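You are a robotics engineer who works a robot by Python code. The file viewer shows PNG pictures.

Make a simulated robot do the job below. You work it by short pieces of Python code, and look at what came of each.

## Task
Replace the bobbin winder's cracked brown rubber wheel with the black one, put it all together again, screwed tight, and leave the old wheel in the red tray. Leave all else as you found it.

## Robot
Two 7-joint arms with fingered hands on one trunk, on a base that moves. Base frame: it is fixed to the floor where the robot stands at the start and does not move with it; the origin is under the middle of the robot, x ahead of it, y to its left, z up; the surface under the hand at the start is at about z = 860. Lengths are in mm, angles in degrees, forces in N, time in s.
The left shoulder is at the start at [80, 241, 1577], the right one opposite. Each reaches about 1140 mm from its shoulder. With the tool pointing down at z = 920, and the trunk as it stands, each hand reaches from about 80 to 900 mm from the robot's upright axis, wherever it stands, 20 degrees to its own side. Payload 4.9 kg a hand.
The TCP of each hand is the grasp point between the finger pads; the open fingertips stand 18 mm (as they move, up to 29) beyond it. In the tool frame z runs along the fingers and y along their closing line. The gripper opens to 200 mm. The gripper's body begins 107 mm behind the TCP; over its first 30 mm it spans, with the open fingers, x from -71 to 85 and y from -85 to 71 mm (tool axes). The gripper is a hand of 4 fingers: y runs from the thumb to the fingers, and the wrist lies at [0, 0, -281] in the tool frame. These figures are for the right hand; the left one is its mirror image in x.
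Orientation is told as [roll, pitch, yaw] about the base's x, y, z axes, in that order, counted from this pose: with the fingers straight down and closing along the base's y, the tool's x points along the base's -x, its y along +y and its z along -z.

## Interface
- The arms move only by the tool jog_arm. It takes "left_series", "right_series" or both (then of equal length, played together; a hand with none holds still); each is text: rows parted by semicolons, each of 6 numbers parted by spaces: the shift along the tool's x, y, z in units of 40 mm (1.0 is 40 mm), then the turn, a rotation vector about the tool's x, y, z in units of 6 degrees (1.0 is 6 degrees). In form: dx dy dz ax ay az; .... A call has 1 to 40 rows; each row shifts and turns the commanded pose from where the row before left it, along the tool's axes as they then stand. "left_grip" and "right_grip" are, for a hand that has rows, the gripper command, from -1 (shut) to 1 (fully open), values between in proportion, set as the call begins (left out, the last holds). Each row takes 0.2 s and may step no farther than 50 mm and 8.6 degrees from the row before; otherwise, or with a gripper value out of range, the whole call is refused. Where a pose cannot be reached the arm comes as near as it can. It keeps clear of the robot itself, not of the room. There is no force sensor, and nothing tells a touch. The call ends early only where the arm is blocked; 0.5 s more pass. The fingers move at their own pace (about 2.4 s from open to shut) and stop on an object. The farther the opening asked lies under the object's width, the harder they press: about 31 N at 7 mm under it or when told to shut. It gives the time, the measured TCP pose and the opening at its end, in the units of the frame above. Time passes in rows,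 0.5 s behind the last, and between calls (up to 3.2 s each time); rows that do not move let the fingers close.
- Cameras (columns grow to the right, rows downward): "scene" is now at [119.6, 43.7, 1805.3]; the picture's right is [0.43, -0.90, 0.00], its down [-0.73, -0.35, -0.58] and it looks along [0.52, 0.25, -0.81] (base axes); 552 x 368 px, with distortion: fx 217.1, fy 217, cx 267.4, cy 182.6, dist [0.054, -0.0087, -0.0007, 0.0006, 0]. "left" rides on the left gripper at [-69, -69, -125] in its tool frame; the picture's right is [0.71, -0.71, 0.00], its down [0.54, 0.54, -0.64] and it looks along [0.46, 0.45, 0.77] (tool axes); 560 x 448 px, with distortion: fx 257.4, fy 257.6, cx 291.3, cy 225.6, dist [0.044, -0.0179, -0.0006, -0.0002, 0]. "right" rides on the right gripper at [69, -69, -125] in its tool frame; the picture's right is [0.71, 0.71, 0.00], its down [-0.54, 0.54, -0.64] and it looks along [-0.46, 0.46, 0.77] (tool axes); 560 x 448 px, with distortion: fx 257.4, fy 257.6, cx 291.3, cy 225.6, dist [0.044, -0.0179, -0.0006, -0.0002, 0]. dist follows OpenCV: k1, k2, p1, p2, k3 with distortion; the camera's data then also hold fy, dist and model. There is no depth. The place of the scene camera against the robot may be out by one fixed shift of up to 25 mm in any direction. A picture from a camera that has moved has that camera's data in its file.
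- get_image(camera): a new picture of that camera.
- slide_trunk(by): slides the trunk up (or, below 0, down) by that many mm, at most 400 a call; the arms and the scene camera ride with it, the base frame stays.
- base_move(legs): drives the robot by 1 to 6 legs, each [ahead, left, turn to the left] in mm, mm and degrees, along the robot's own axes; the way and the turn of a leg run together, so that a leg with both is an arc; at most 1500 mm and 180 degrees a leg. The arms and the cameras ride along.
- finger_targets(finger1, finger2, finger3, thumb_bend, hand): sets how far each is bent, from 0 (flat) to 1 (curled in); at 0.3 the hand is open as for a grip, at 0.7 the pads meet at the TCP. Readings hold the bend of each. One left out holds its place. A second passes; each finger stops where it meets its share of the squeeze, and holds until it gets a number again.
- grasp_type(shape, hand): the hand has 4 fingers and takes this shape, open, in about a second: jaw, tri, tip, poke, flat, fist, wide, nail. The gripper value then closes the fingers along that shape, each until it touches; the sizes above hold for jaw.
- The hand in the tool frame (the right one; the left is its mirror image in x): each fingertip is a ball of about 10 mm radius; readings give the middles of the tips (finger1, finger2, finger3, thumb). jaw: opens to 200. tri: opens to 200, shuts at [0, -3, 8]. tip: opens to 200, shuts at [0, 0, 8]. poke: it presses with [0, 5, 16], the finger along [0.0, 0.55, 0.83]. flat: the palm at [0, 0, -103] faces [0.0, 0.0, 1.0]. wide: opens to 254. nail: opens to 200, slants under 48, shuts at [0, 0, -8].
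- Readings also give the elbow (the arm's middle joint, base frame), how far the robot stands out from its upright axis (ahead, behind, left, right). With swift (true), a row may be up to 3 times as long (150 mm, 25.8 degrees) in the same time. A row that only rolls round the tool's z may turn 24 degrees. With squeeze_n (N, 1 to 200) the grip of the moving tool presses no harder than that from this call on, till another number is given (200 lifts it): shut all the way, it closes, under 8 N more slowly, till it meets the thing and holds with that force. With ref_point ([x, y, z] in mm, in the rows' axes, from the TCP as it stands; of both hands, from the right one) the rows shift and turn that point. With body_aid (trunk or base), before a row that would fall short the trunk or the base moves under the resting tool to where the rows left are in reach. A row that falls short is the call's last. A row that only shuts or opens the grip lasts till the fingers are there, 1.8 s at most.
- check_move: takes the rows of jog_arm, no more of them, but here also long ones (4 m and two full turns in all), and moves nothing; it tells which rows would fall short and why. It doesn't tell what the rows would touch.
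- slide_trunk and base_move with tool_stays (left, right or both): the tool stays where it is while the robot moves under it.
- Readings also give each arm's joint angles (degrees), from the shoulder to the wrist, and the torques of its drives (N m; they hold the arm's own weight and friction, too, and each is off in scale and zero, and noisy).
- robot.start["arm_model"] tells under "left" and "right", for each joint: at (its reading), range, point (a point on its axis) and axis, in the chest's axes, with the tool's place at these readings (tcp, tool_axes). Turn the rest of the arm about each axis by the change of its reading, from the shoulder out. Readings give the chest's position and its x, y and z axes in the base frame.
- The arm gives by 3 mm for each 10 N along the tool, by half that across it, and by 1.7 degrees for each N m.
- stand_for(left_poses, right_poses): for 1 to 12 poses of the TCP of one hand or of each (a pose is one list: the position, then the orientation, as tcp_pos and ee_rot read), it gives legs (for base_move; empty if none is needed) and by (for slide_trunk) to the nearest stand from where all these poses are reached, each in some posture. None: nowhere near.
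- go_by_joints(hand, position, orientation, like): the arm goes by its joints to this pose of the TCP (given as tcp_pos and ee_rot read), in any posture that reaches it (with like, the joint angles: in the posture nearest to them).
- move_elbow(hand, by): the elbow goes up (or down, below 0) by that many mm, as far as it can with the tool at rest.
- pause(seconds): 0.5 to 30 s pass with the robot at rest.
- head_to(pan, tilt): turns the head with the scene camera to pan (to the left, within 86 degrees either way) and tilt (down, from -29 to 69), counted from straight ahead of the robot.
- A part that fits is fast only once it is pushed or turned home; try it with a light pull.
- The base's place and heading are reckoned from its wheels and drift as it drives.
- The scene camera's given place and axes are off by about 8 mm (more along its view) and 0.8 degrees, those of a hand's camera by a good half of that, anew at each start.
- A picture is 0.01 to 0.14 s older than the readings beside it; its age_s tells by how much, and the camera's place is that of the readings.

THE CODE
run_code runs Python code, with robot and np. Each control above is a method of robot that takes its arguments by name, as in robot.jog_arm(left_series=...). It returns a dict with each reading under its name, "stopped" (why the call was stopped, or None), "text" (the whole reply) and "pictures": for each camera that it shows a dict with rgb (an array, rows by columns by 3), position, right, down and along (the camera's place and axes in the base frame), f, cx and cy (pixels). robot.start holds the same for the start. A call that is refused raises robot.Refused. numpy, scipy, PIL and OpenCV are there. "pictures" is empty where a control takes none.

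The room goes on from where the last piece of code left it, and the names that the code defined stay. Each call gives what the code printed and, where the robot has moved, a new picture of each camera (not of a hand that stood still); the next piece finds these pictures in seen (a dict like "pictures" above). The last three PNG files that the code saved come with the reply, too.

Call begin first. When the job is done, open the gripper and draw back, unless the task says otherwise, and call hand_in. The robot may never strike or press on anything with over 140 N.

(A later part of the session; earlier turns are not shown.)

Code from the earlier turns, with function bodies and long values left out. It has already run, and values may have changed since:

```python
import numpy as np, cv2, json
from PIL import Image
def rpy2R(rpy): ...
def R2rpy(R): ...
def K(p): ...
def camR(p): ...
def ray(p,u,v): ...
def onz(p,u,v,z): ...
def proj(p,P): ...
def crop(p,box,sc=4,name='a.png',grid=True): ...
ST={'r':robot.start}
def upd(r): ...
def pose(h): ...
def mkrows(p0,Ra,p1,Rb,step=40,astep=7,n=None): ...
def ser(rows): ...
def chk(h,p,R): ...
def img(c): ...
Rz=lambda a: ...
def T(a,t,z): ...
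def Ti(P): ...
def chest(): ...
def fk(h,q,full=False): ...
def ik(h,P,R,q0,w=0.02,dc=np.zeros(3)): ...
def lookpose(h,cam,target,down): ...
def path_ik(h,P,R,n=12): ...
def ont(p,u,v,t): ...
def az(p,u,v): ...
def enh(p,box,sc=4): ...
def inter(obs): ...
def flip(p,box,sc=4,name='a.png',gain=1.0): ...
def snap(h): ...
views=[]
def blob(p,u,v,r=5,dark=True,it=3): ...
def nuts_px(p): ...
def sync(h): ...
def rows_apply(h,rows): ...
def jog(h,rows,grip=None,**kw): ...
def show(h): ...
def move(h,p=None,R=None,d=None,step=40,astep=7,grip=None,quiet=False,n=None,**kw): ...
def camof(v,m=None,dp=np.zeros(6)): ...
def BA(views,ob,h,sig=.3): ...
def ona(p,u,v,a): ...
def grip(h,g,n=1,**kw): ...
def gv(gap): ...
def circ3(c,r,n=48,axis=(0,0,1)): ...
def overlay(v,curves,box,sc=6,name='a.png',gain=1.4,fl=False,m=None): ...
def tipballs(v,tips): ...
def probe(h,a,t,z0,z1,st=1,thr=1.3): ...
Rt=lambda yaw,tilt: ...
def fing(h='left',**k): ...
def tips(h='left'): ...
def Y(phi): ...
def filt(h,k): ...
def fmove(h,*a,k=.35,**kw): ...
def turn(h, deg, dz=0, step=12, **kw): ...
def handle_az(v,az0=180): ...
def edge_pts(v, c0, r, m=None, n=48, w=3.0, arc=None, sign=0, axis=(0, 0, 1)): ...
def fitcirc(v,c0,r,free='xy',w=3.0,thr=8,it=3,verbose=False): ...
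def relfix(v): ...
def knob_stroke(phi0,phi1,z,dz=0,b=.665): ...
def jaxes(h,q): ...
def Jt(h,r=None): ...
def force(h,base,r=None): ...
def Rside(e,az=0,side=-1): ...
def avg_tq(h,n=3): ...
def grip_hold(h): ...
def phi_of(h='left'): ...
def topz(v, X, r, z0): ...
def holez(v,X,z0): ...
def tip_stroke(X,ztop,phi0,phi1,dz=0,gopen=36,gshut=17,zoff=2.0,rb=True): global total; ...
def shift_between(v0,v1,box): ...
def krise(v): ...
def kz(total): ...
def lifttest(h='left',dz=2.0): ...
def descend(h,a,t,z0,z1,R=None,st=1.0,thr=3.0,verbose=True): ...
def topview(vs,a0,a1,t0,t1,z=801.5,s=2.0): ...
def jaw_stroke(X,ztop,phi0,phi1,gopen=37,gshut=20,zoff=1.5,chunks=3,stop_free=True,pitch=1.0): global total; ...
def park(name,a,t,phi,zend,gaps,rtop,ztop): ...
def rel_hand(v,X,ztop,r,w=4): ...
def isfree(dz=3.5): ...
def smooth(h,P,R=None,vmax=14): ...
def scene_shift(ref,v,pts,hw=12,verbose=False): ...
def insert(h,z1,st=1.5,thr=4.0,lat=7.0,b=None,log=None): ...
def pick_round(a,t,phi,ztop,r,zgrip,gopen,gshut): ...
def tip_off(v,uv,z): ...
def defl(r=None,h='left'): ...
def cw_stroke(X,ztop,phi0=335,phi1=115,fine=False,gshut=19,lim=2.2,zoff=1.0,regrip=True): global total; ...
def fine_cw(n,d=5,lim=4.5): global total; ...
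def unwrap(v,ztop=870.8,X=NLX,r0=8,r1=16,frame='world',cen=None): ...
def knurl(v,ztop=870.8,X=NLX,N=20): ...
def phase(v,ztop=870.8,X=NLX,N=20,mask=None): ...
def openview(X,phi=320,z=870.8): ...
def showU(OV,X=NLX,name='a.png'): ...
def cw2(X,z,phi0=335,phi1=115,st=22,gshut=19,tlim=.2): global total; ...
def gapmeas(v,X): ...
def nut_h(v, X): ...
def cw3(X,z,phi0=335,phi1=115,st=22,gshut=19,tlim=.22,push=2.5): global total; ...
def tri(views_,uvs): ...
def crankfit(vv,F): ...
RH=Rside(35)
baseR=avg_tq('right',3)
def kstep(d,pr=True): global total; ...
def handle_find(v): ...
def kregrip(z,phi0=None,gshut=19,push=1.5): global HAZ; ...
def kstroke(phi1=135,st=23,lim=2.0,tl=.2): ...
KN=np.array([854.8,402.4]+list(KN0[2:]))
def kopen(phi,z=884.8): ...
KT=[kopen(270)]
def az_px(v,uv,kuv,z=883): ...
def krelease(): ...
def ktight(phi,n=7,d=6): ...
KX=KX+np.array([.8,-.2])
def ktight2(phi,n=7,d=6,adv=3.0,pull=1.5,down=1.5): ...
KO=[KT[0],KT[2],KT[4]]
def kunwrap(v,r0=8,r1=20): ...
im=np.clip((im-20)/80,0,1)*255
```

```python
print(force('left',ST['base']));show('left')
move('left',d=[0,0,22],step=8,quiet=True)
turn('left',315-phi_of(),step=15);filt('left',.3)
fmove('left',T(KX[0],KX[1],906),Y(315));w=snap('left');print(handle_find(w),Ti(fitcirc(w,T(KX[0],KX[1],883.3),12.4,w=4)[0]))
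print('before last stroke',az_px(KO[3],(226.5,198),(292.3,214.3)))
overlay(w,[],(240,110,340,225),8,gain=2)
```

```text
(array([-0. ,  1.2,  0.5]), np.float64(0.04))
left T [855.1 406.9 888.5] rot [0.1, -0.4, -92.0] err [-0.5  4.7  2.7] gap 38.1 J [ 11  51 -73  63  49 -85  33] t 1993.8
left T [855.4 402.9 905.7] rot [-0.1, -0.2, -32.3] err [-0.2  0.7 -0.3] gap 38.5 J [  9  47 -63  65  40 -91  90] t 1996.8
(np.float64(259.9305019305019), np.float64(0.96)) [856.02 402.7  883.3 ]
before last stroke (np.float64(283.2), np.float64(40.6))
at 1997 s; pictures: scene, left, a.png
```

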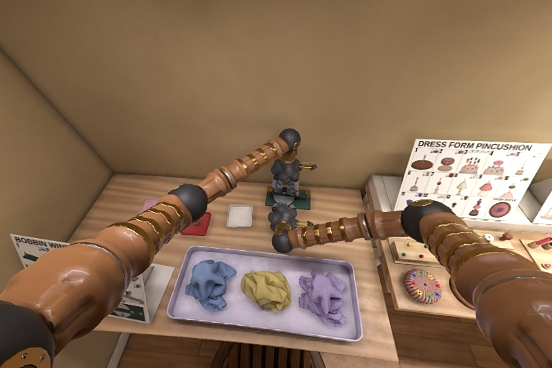

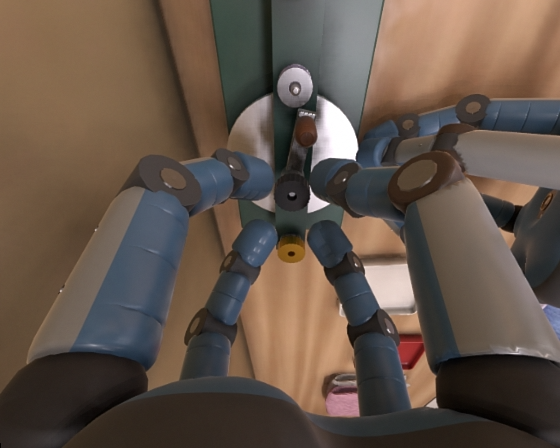

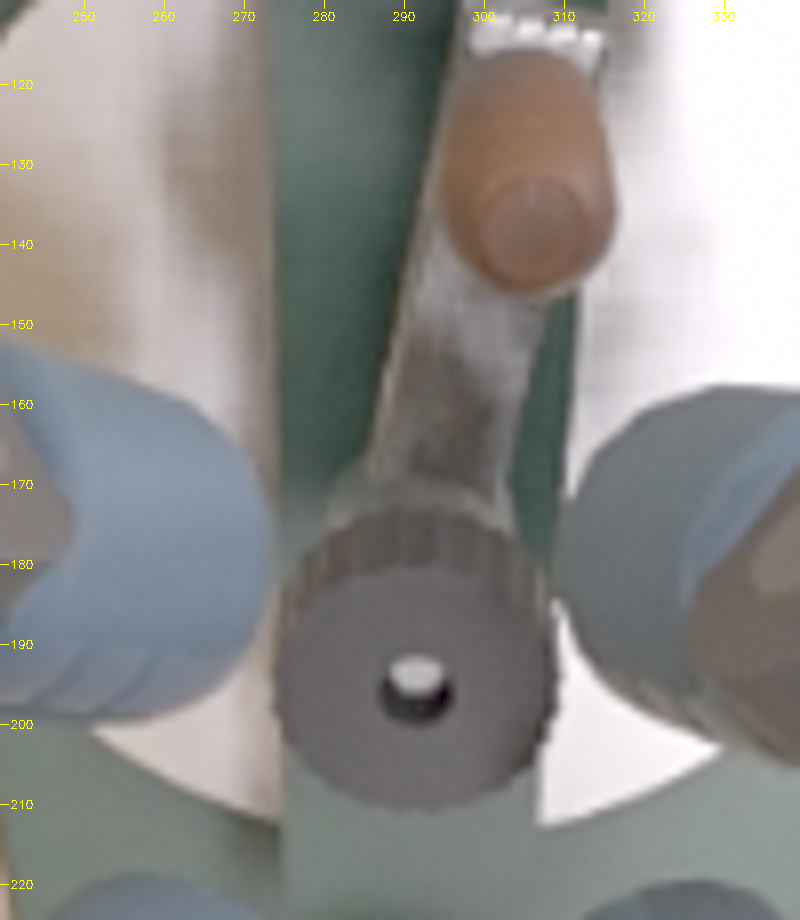

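```python
move('right',T(766,402,830),step=5,quiet=True);sync('right')
fmove('right',T(750,402,835),RH,step=15,quiet=True)
fmove('right',T(710,402,880),RH,step=20,quiet=True)
fmove('right',T(660,260,950),RH,step=25)
KX=np.array([855.7,402.5]);KN[:2]=KX
v=kopen(305,885.8)
grip('left',gv(29));grip('left',gv(20));grip('left',gv(20))
for i in range(4):
    r=turn('left',-19.5,step=6);print(phi_of(),defl(),force('left',ST['base']))
grip('left',gv(30));grip('left',gv(38));grip('left',gv(38))
move('left',d=[0,0,45],step=10,quiet=True)
fmove('left',T(800,400,940),Y(225),step=20)
w=snap('left');print(handle_find(w))
```

```text
right T [660.3 260.4 949.5] rot [-45.2, -35.4, 72.9] err [ 0.3  0.4 -0.5] gap 0.0 J [  45   69 -147  127  -18  -89  -16] t 2002.7
knob off (array([-0.7 , -0.87]), 26)
285.49999999999943 [ 0.2 -1.1  0.1 -0.4] (array([  0.3,  -0.1, -10.6]), np.float64(0.11))
265.9999999999992 [ 0.2 -1.1  0.1 -0.4] (array([-0. , -0.3, -7. ]), np.float64(0.0))
246.50000000000085 [ 0.2 -1.1  0.4 -0.4] (array([-1. , -1.8, -6.2]), np.float64(-0.08))
227.00000000000063 [ 1.1 -1.1  0.4 -0.4] (array([-2.5, -3.4, -5.2]), np.float64(-0.02))
left T [799.9 401.5 940.3] rot [-0.1, 0.1, -121.7] err [-0.1  1.5  0.3] gap 37.6 J [ 18  52 -80  81  51 -92  13] t 2019.4
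(np.float64(176.23214285714286), np.float64(0.84))
at 2019 s; pictures: scene, right, left
```

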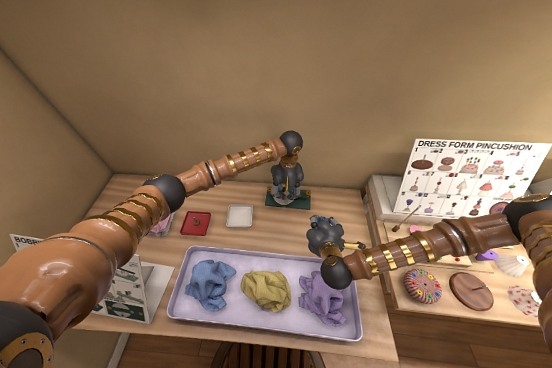

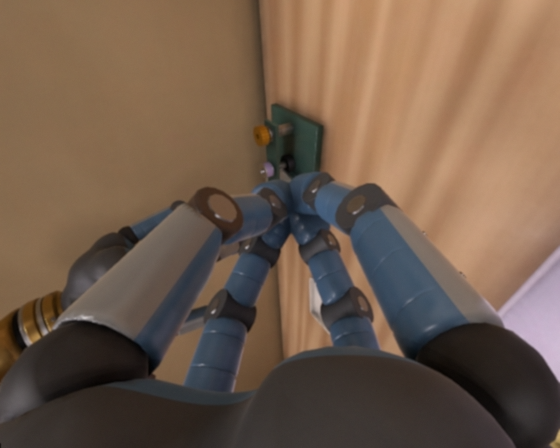

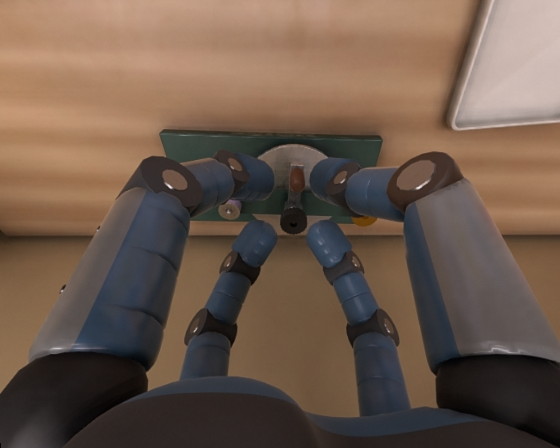

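```python
fmove('right',T(560,60,1020),RH,step=30,quiet=True)
for i in (0,5): print(np.round(Ti(views[i]['P']),1),np.round(R2rpy(views[i]['R']),1))
move('left',T(790,390,975),step=20,quiet=True)
grip('left',1);grip('left',1)
fmove('left',views[0]['P']+T(5.5,0,3),views[0]['R'],step=15)
n0=snap('left')
Image.fromarray(np.vstack([overlay(x,[],(140,110,420,270),4,None) for x in (views[0],n0)])).save('a.png')
Image.fromarray(views[5]['rgb']).save('b.png')
```

```text
!! big error [ 76.78 150.96 -52.7 ]
[790.1 389.6 936.6] [   0.     0.1 -122.1]
[740.6 374.1 888.4] [  18.3   17.8 -119. ]
left T [794.4 390.4 939.6] rot [-0.2, 0.4, -122.3] err [-1.2  0.9  0. ] gap 198.7 J [ 17  52 -80  81  51 -92  14] t 2025.4
at 2025 s; pictures: scene, right, left, a.png, b.png
```

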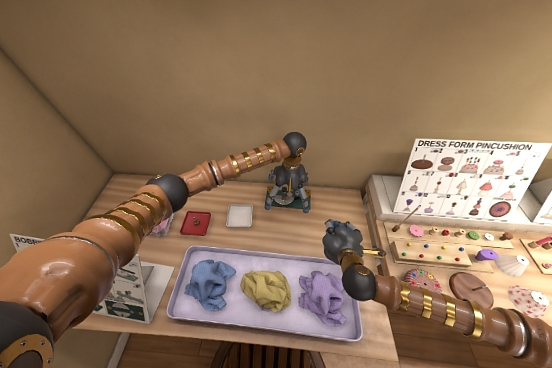

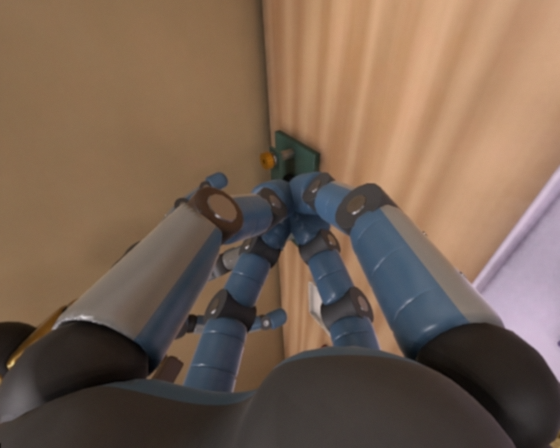

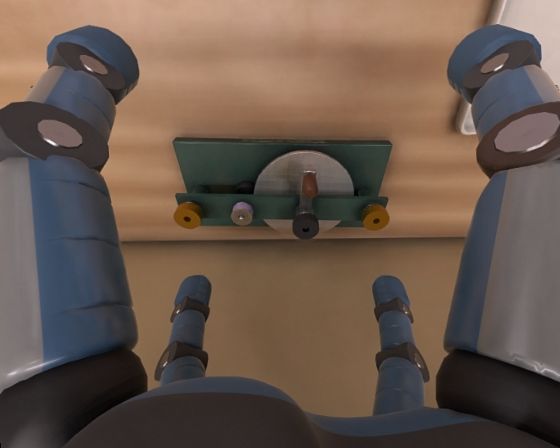

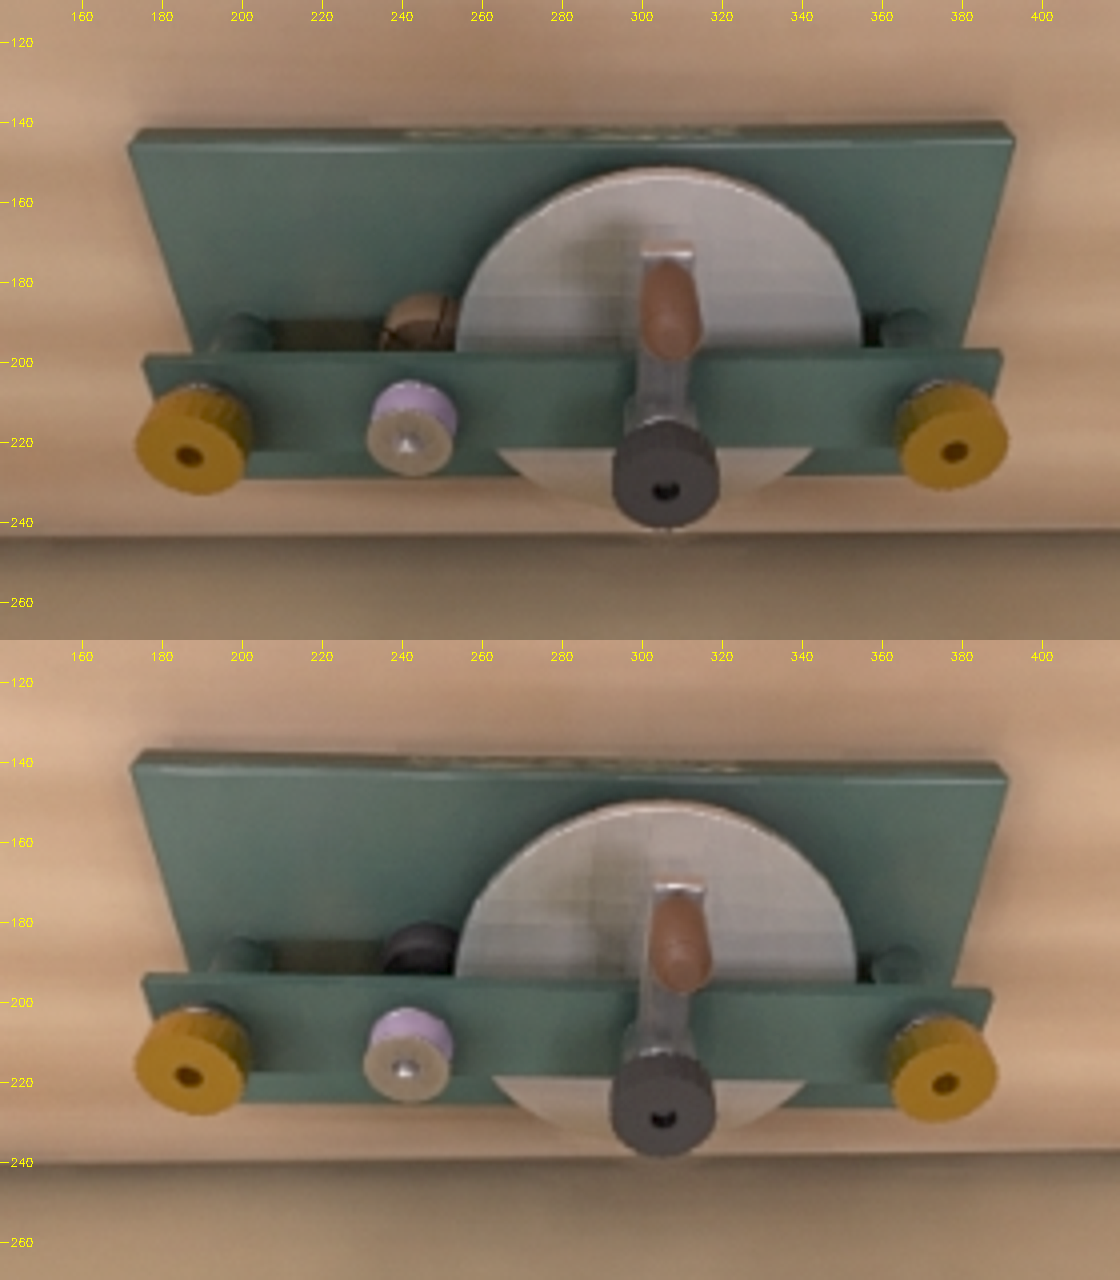

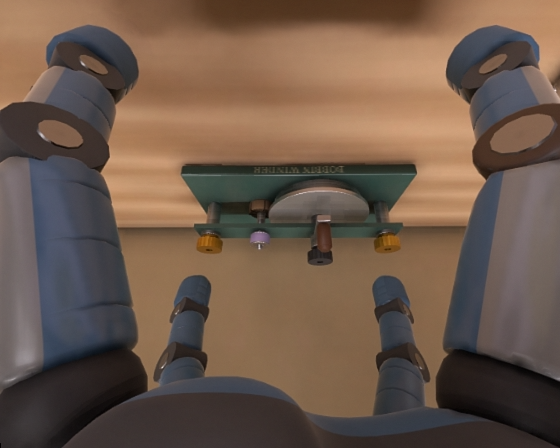

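```python
sync('right');show('right');print(Ti(np.array(ST['r']['right_elbow'])));tips('right')
fmove('left',views[5]['P']+T(5.5,0,35),views[5]['R'],step=15,quiet=True)
fmove('left',views[5]['P']+T(5.5,0,6),views[5]['R'],step=10)
n5=snap('left')
Image.fromarray(np.vstack([overlay(x,[],(170,150,430,275),5,None,fl=True,gain=1.6) for x in (views[5],n5)])).save('a.png')
```

```text
right T [635.8 210.3 967.9] rot [-45.4, -35.6, 73.0] err [0. 0. 0.] gap 0.0 J [  82   57 -147  132  -29  -73  -46] t 2025.4
[ 277.51 -170.7  1228.9 ]
tips [[11.4, 1.3, 9.1], [1.1, 9.9, 10.3], [-10.2, 2.8, 9.7], [0.3, -5.8, 8.2]] tq [0.17, 15.17, 6.25, 11.54, -1.66, 0.28, 0.08]
left T [746.9 372.7 895. ] rot [18.3, 17.9, -119.1] err [ 0.8 -1.3  0.6] gap 198.7 J [ 27  44 -99  99  19 -84  31] t 2027.5
at 2028 s; pictures: scene, left, a.png
```

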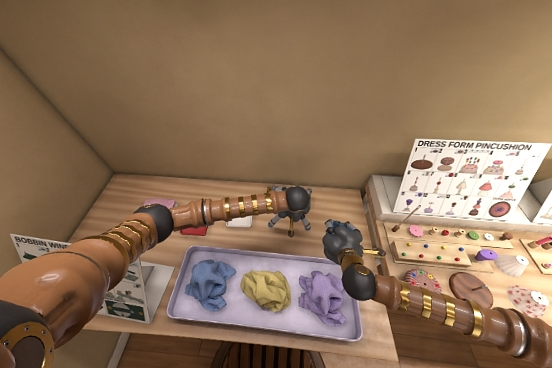

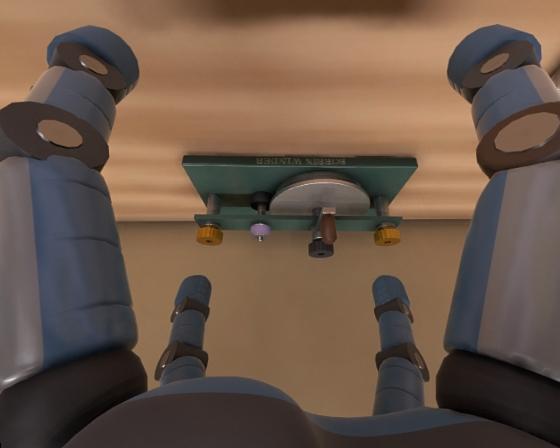

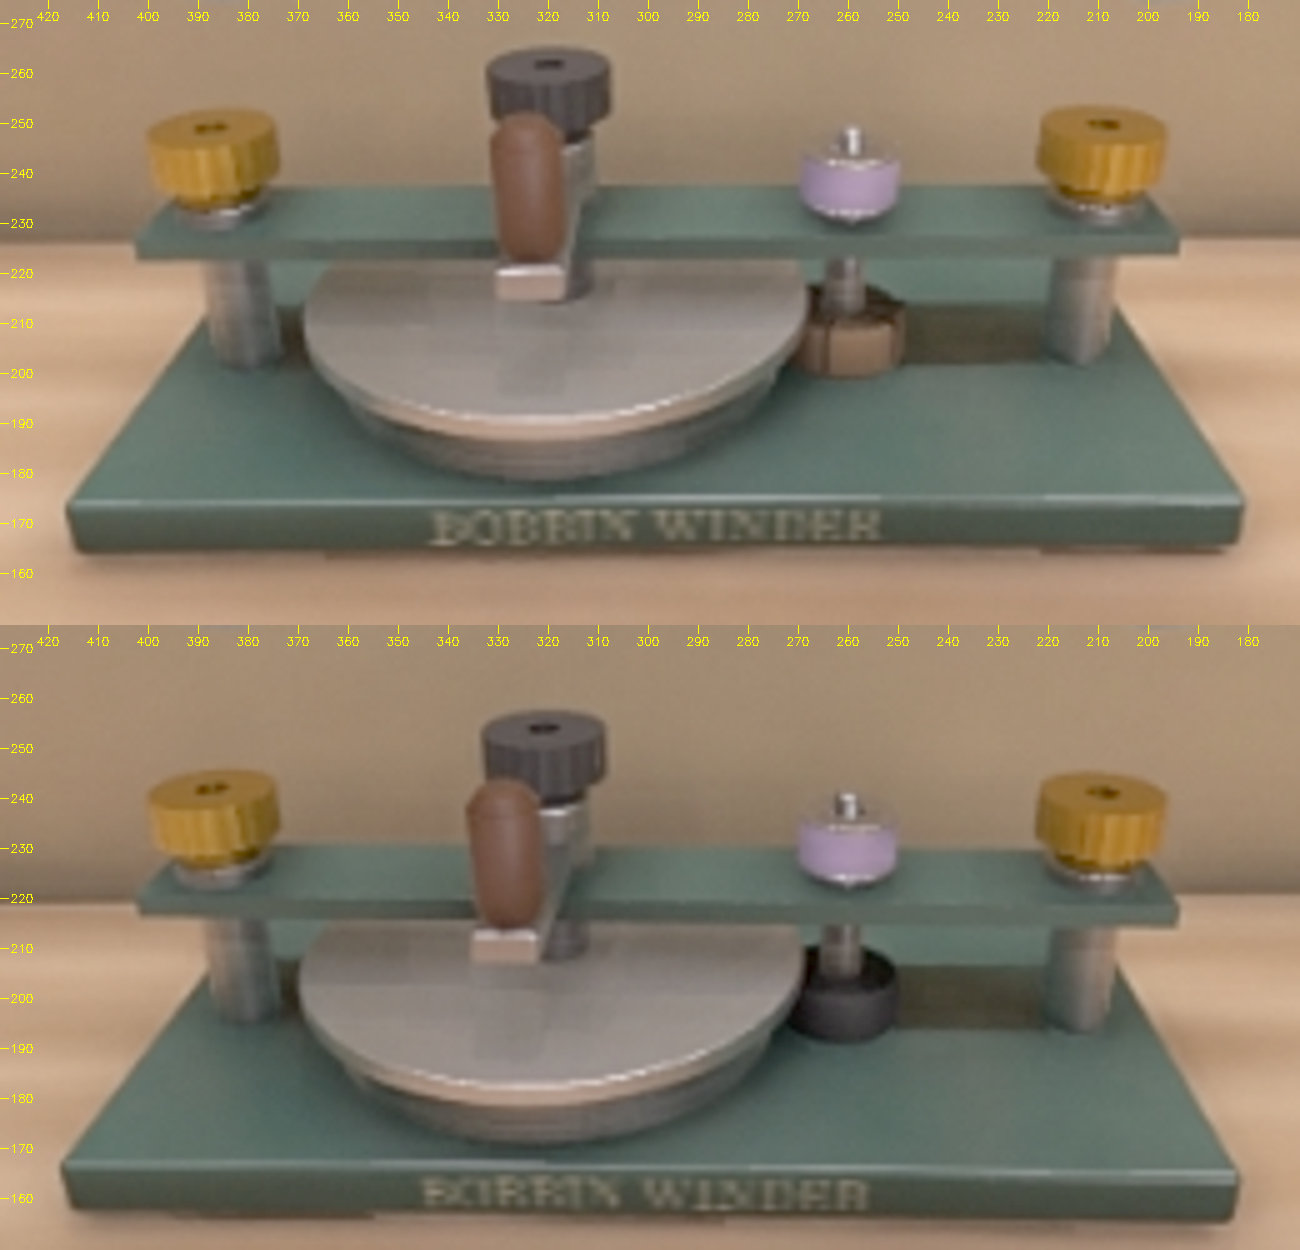

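```python
fmove('left',T(740,420,990),Y(225),step=20,quiet=True)
fmove('left',T(700,740,975),Y(225),step=30)
vt=snap('left');Image.fromarray(vt['rgb']).resize((1120,896),Image.BICUBIC).save('a.png')
fmove('left',T(660,640,1060),Y(225),step=30)
r=move('right',d=[0,0,70],step=20);sync('right')
grip('right',1);grip('right',1);show('right');show('left')
s=img('scene');Image.fromarray(s['rgb']).resize((1380,920),Image.BICUBIC).save('b.png')
try: Image.fromarray(robot.start['pictures']['scene']['rgb']).resize((1104,736),Image.BICUBIC).save('c.png')
except Exception as e: print(e)
```

```text
left T [700.  741.3 973.5] rot [0.1, 0.0, -121.8] err [ 0.   1.3 -1.5] gap 198.7 J [ 70  53 -96 110  53 -97  -5] t 2033.1
left T [ 660.7  640.9 1059.4] rot [-0.1, 0.2, -121.8] err [ 0.7  0.9 -0.6] gap 198.7 J [ 60  63 -97 123  63 -99  17] t 2034.6
right T [ 635.6  211.  1038.3] rot [-45.3, -35.4, 72.9] err [-0.2  0.8  0.4] gap 0.0 J [  81   60 -142  141  -23  -78  -51] t 2035.8
right T [ 635.5  211.1 1038.1] rot [-45.4, -35.5, 72.9] err [-0.1  0.  -0.2] gap 200.0 J [  81   60 -142  141  -23  -78  -51] t 2037.4
left T [ 660.7  641.3 1059. ] rot [0.1, -0.1, -121.9] err [ 0.5  1.  -0.8] gap 198.7 J [ 60  63 -97 122  64 -99  16] t 2037.4
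at 2037 s; pictures: scene, right, left, a.png, b.png, c.png
```

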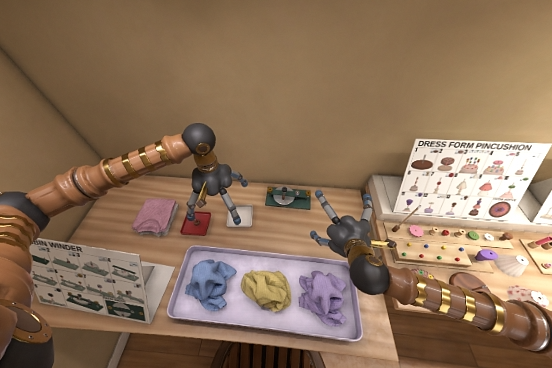

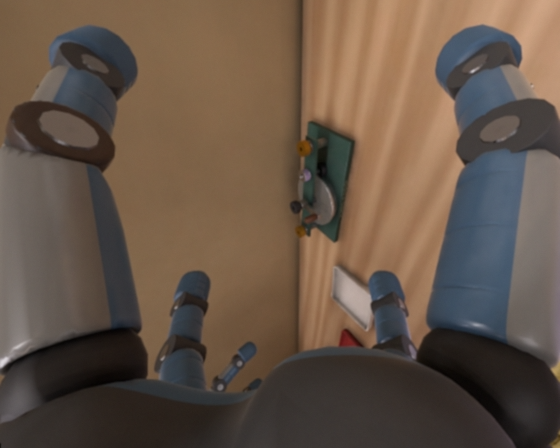

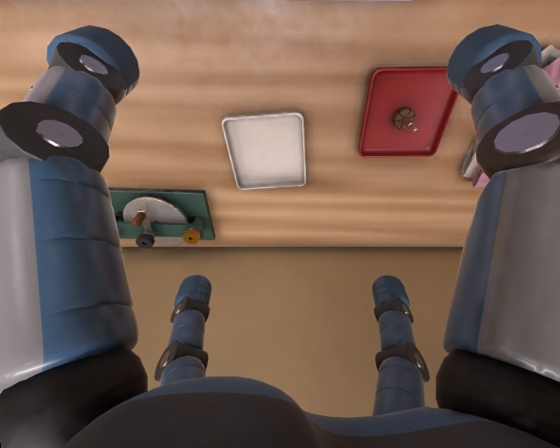

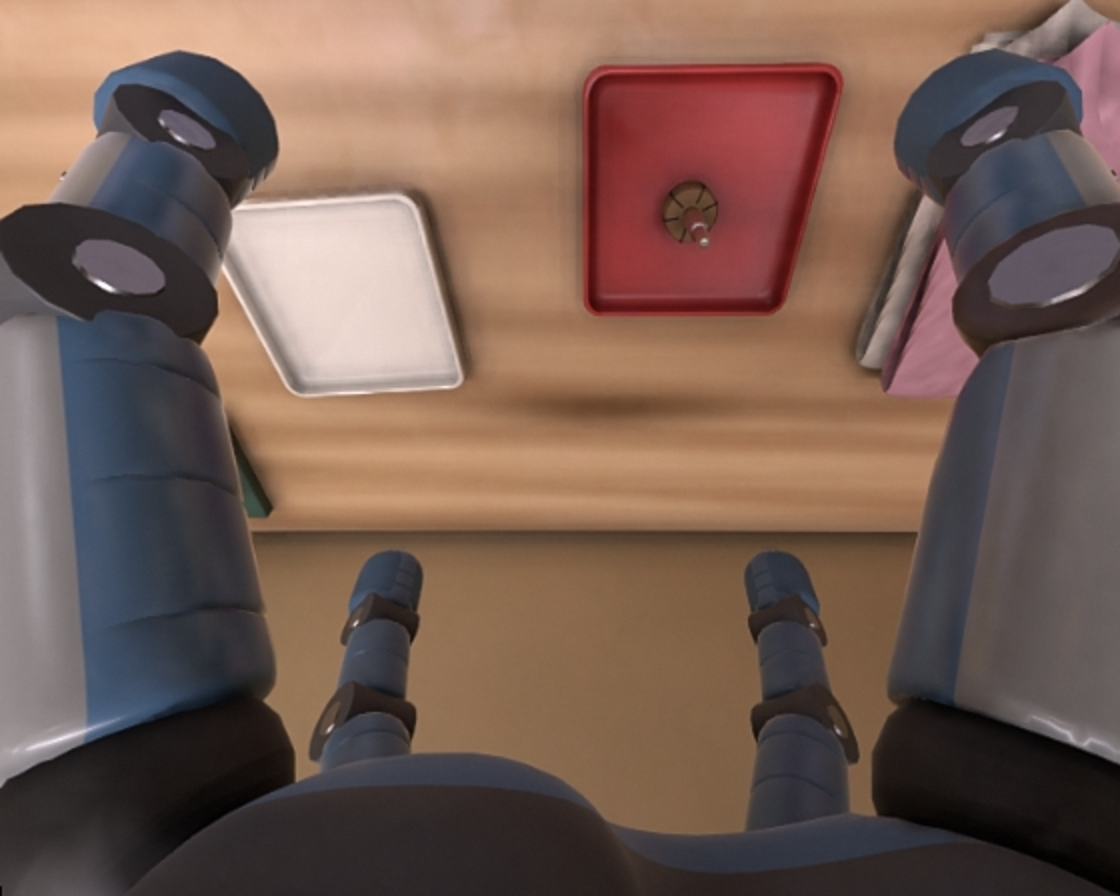

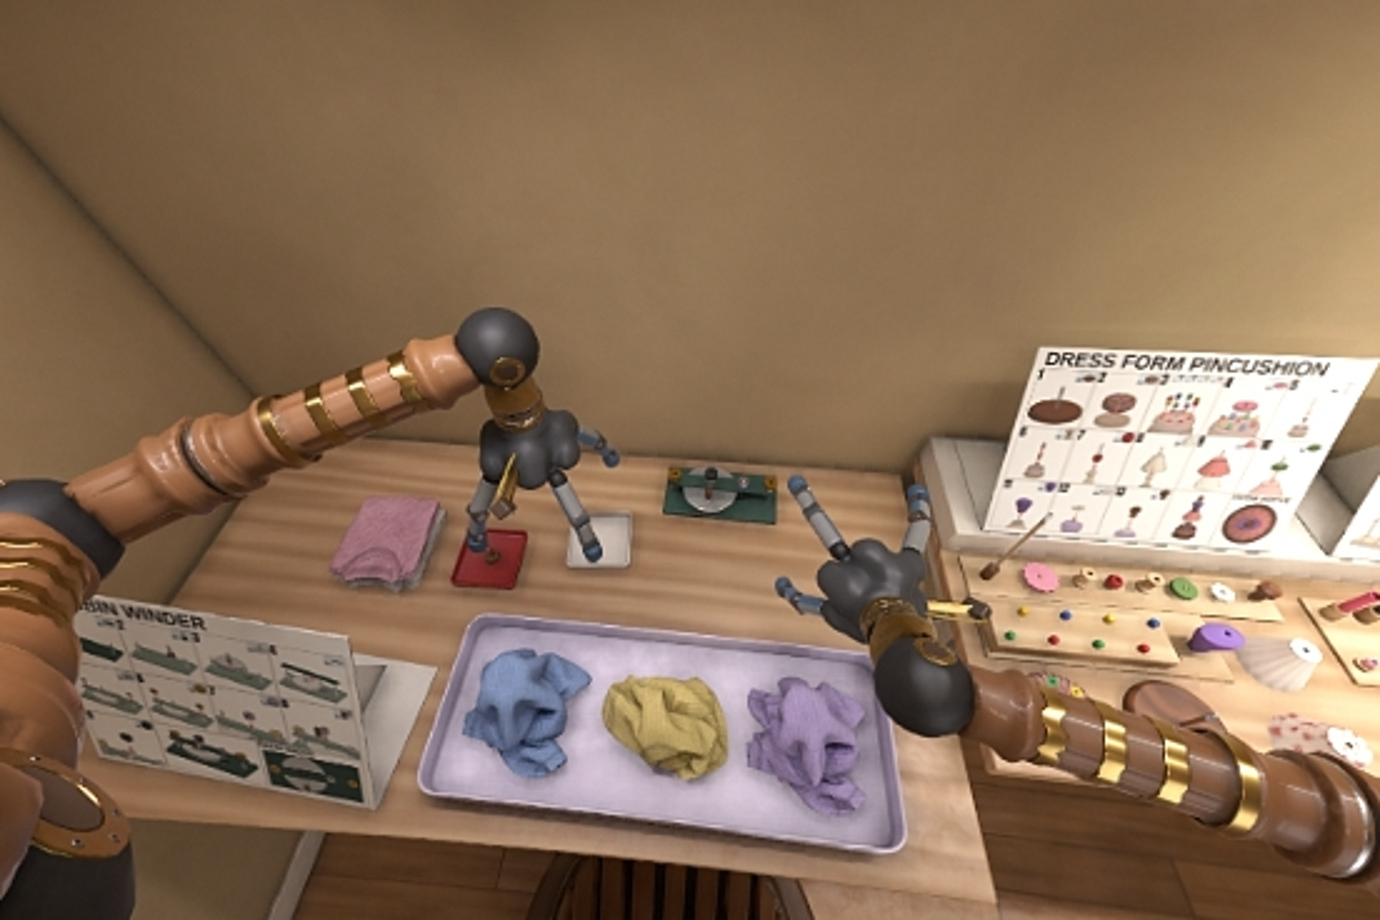

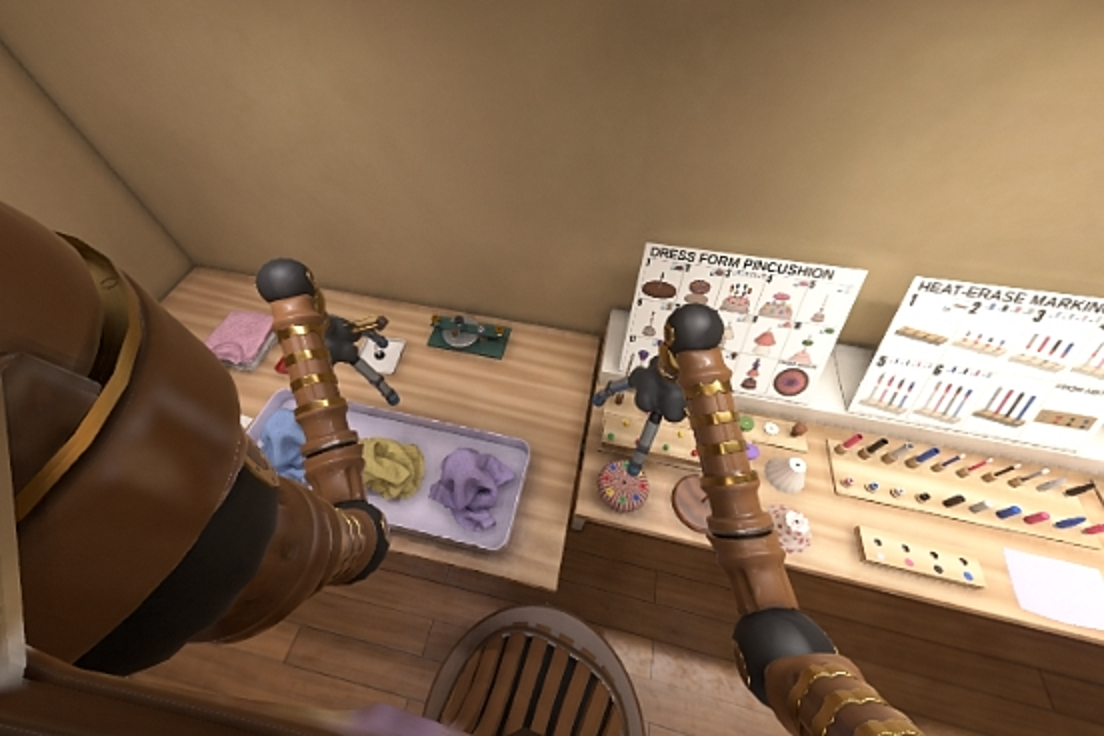

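Request:
hand_in()

```text
Handed in.
```

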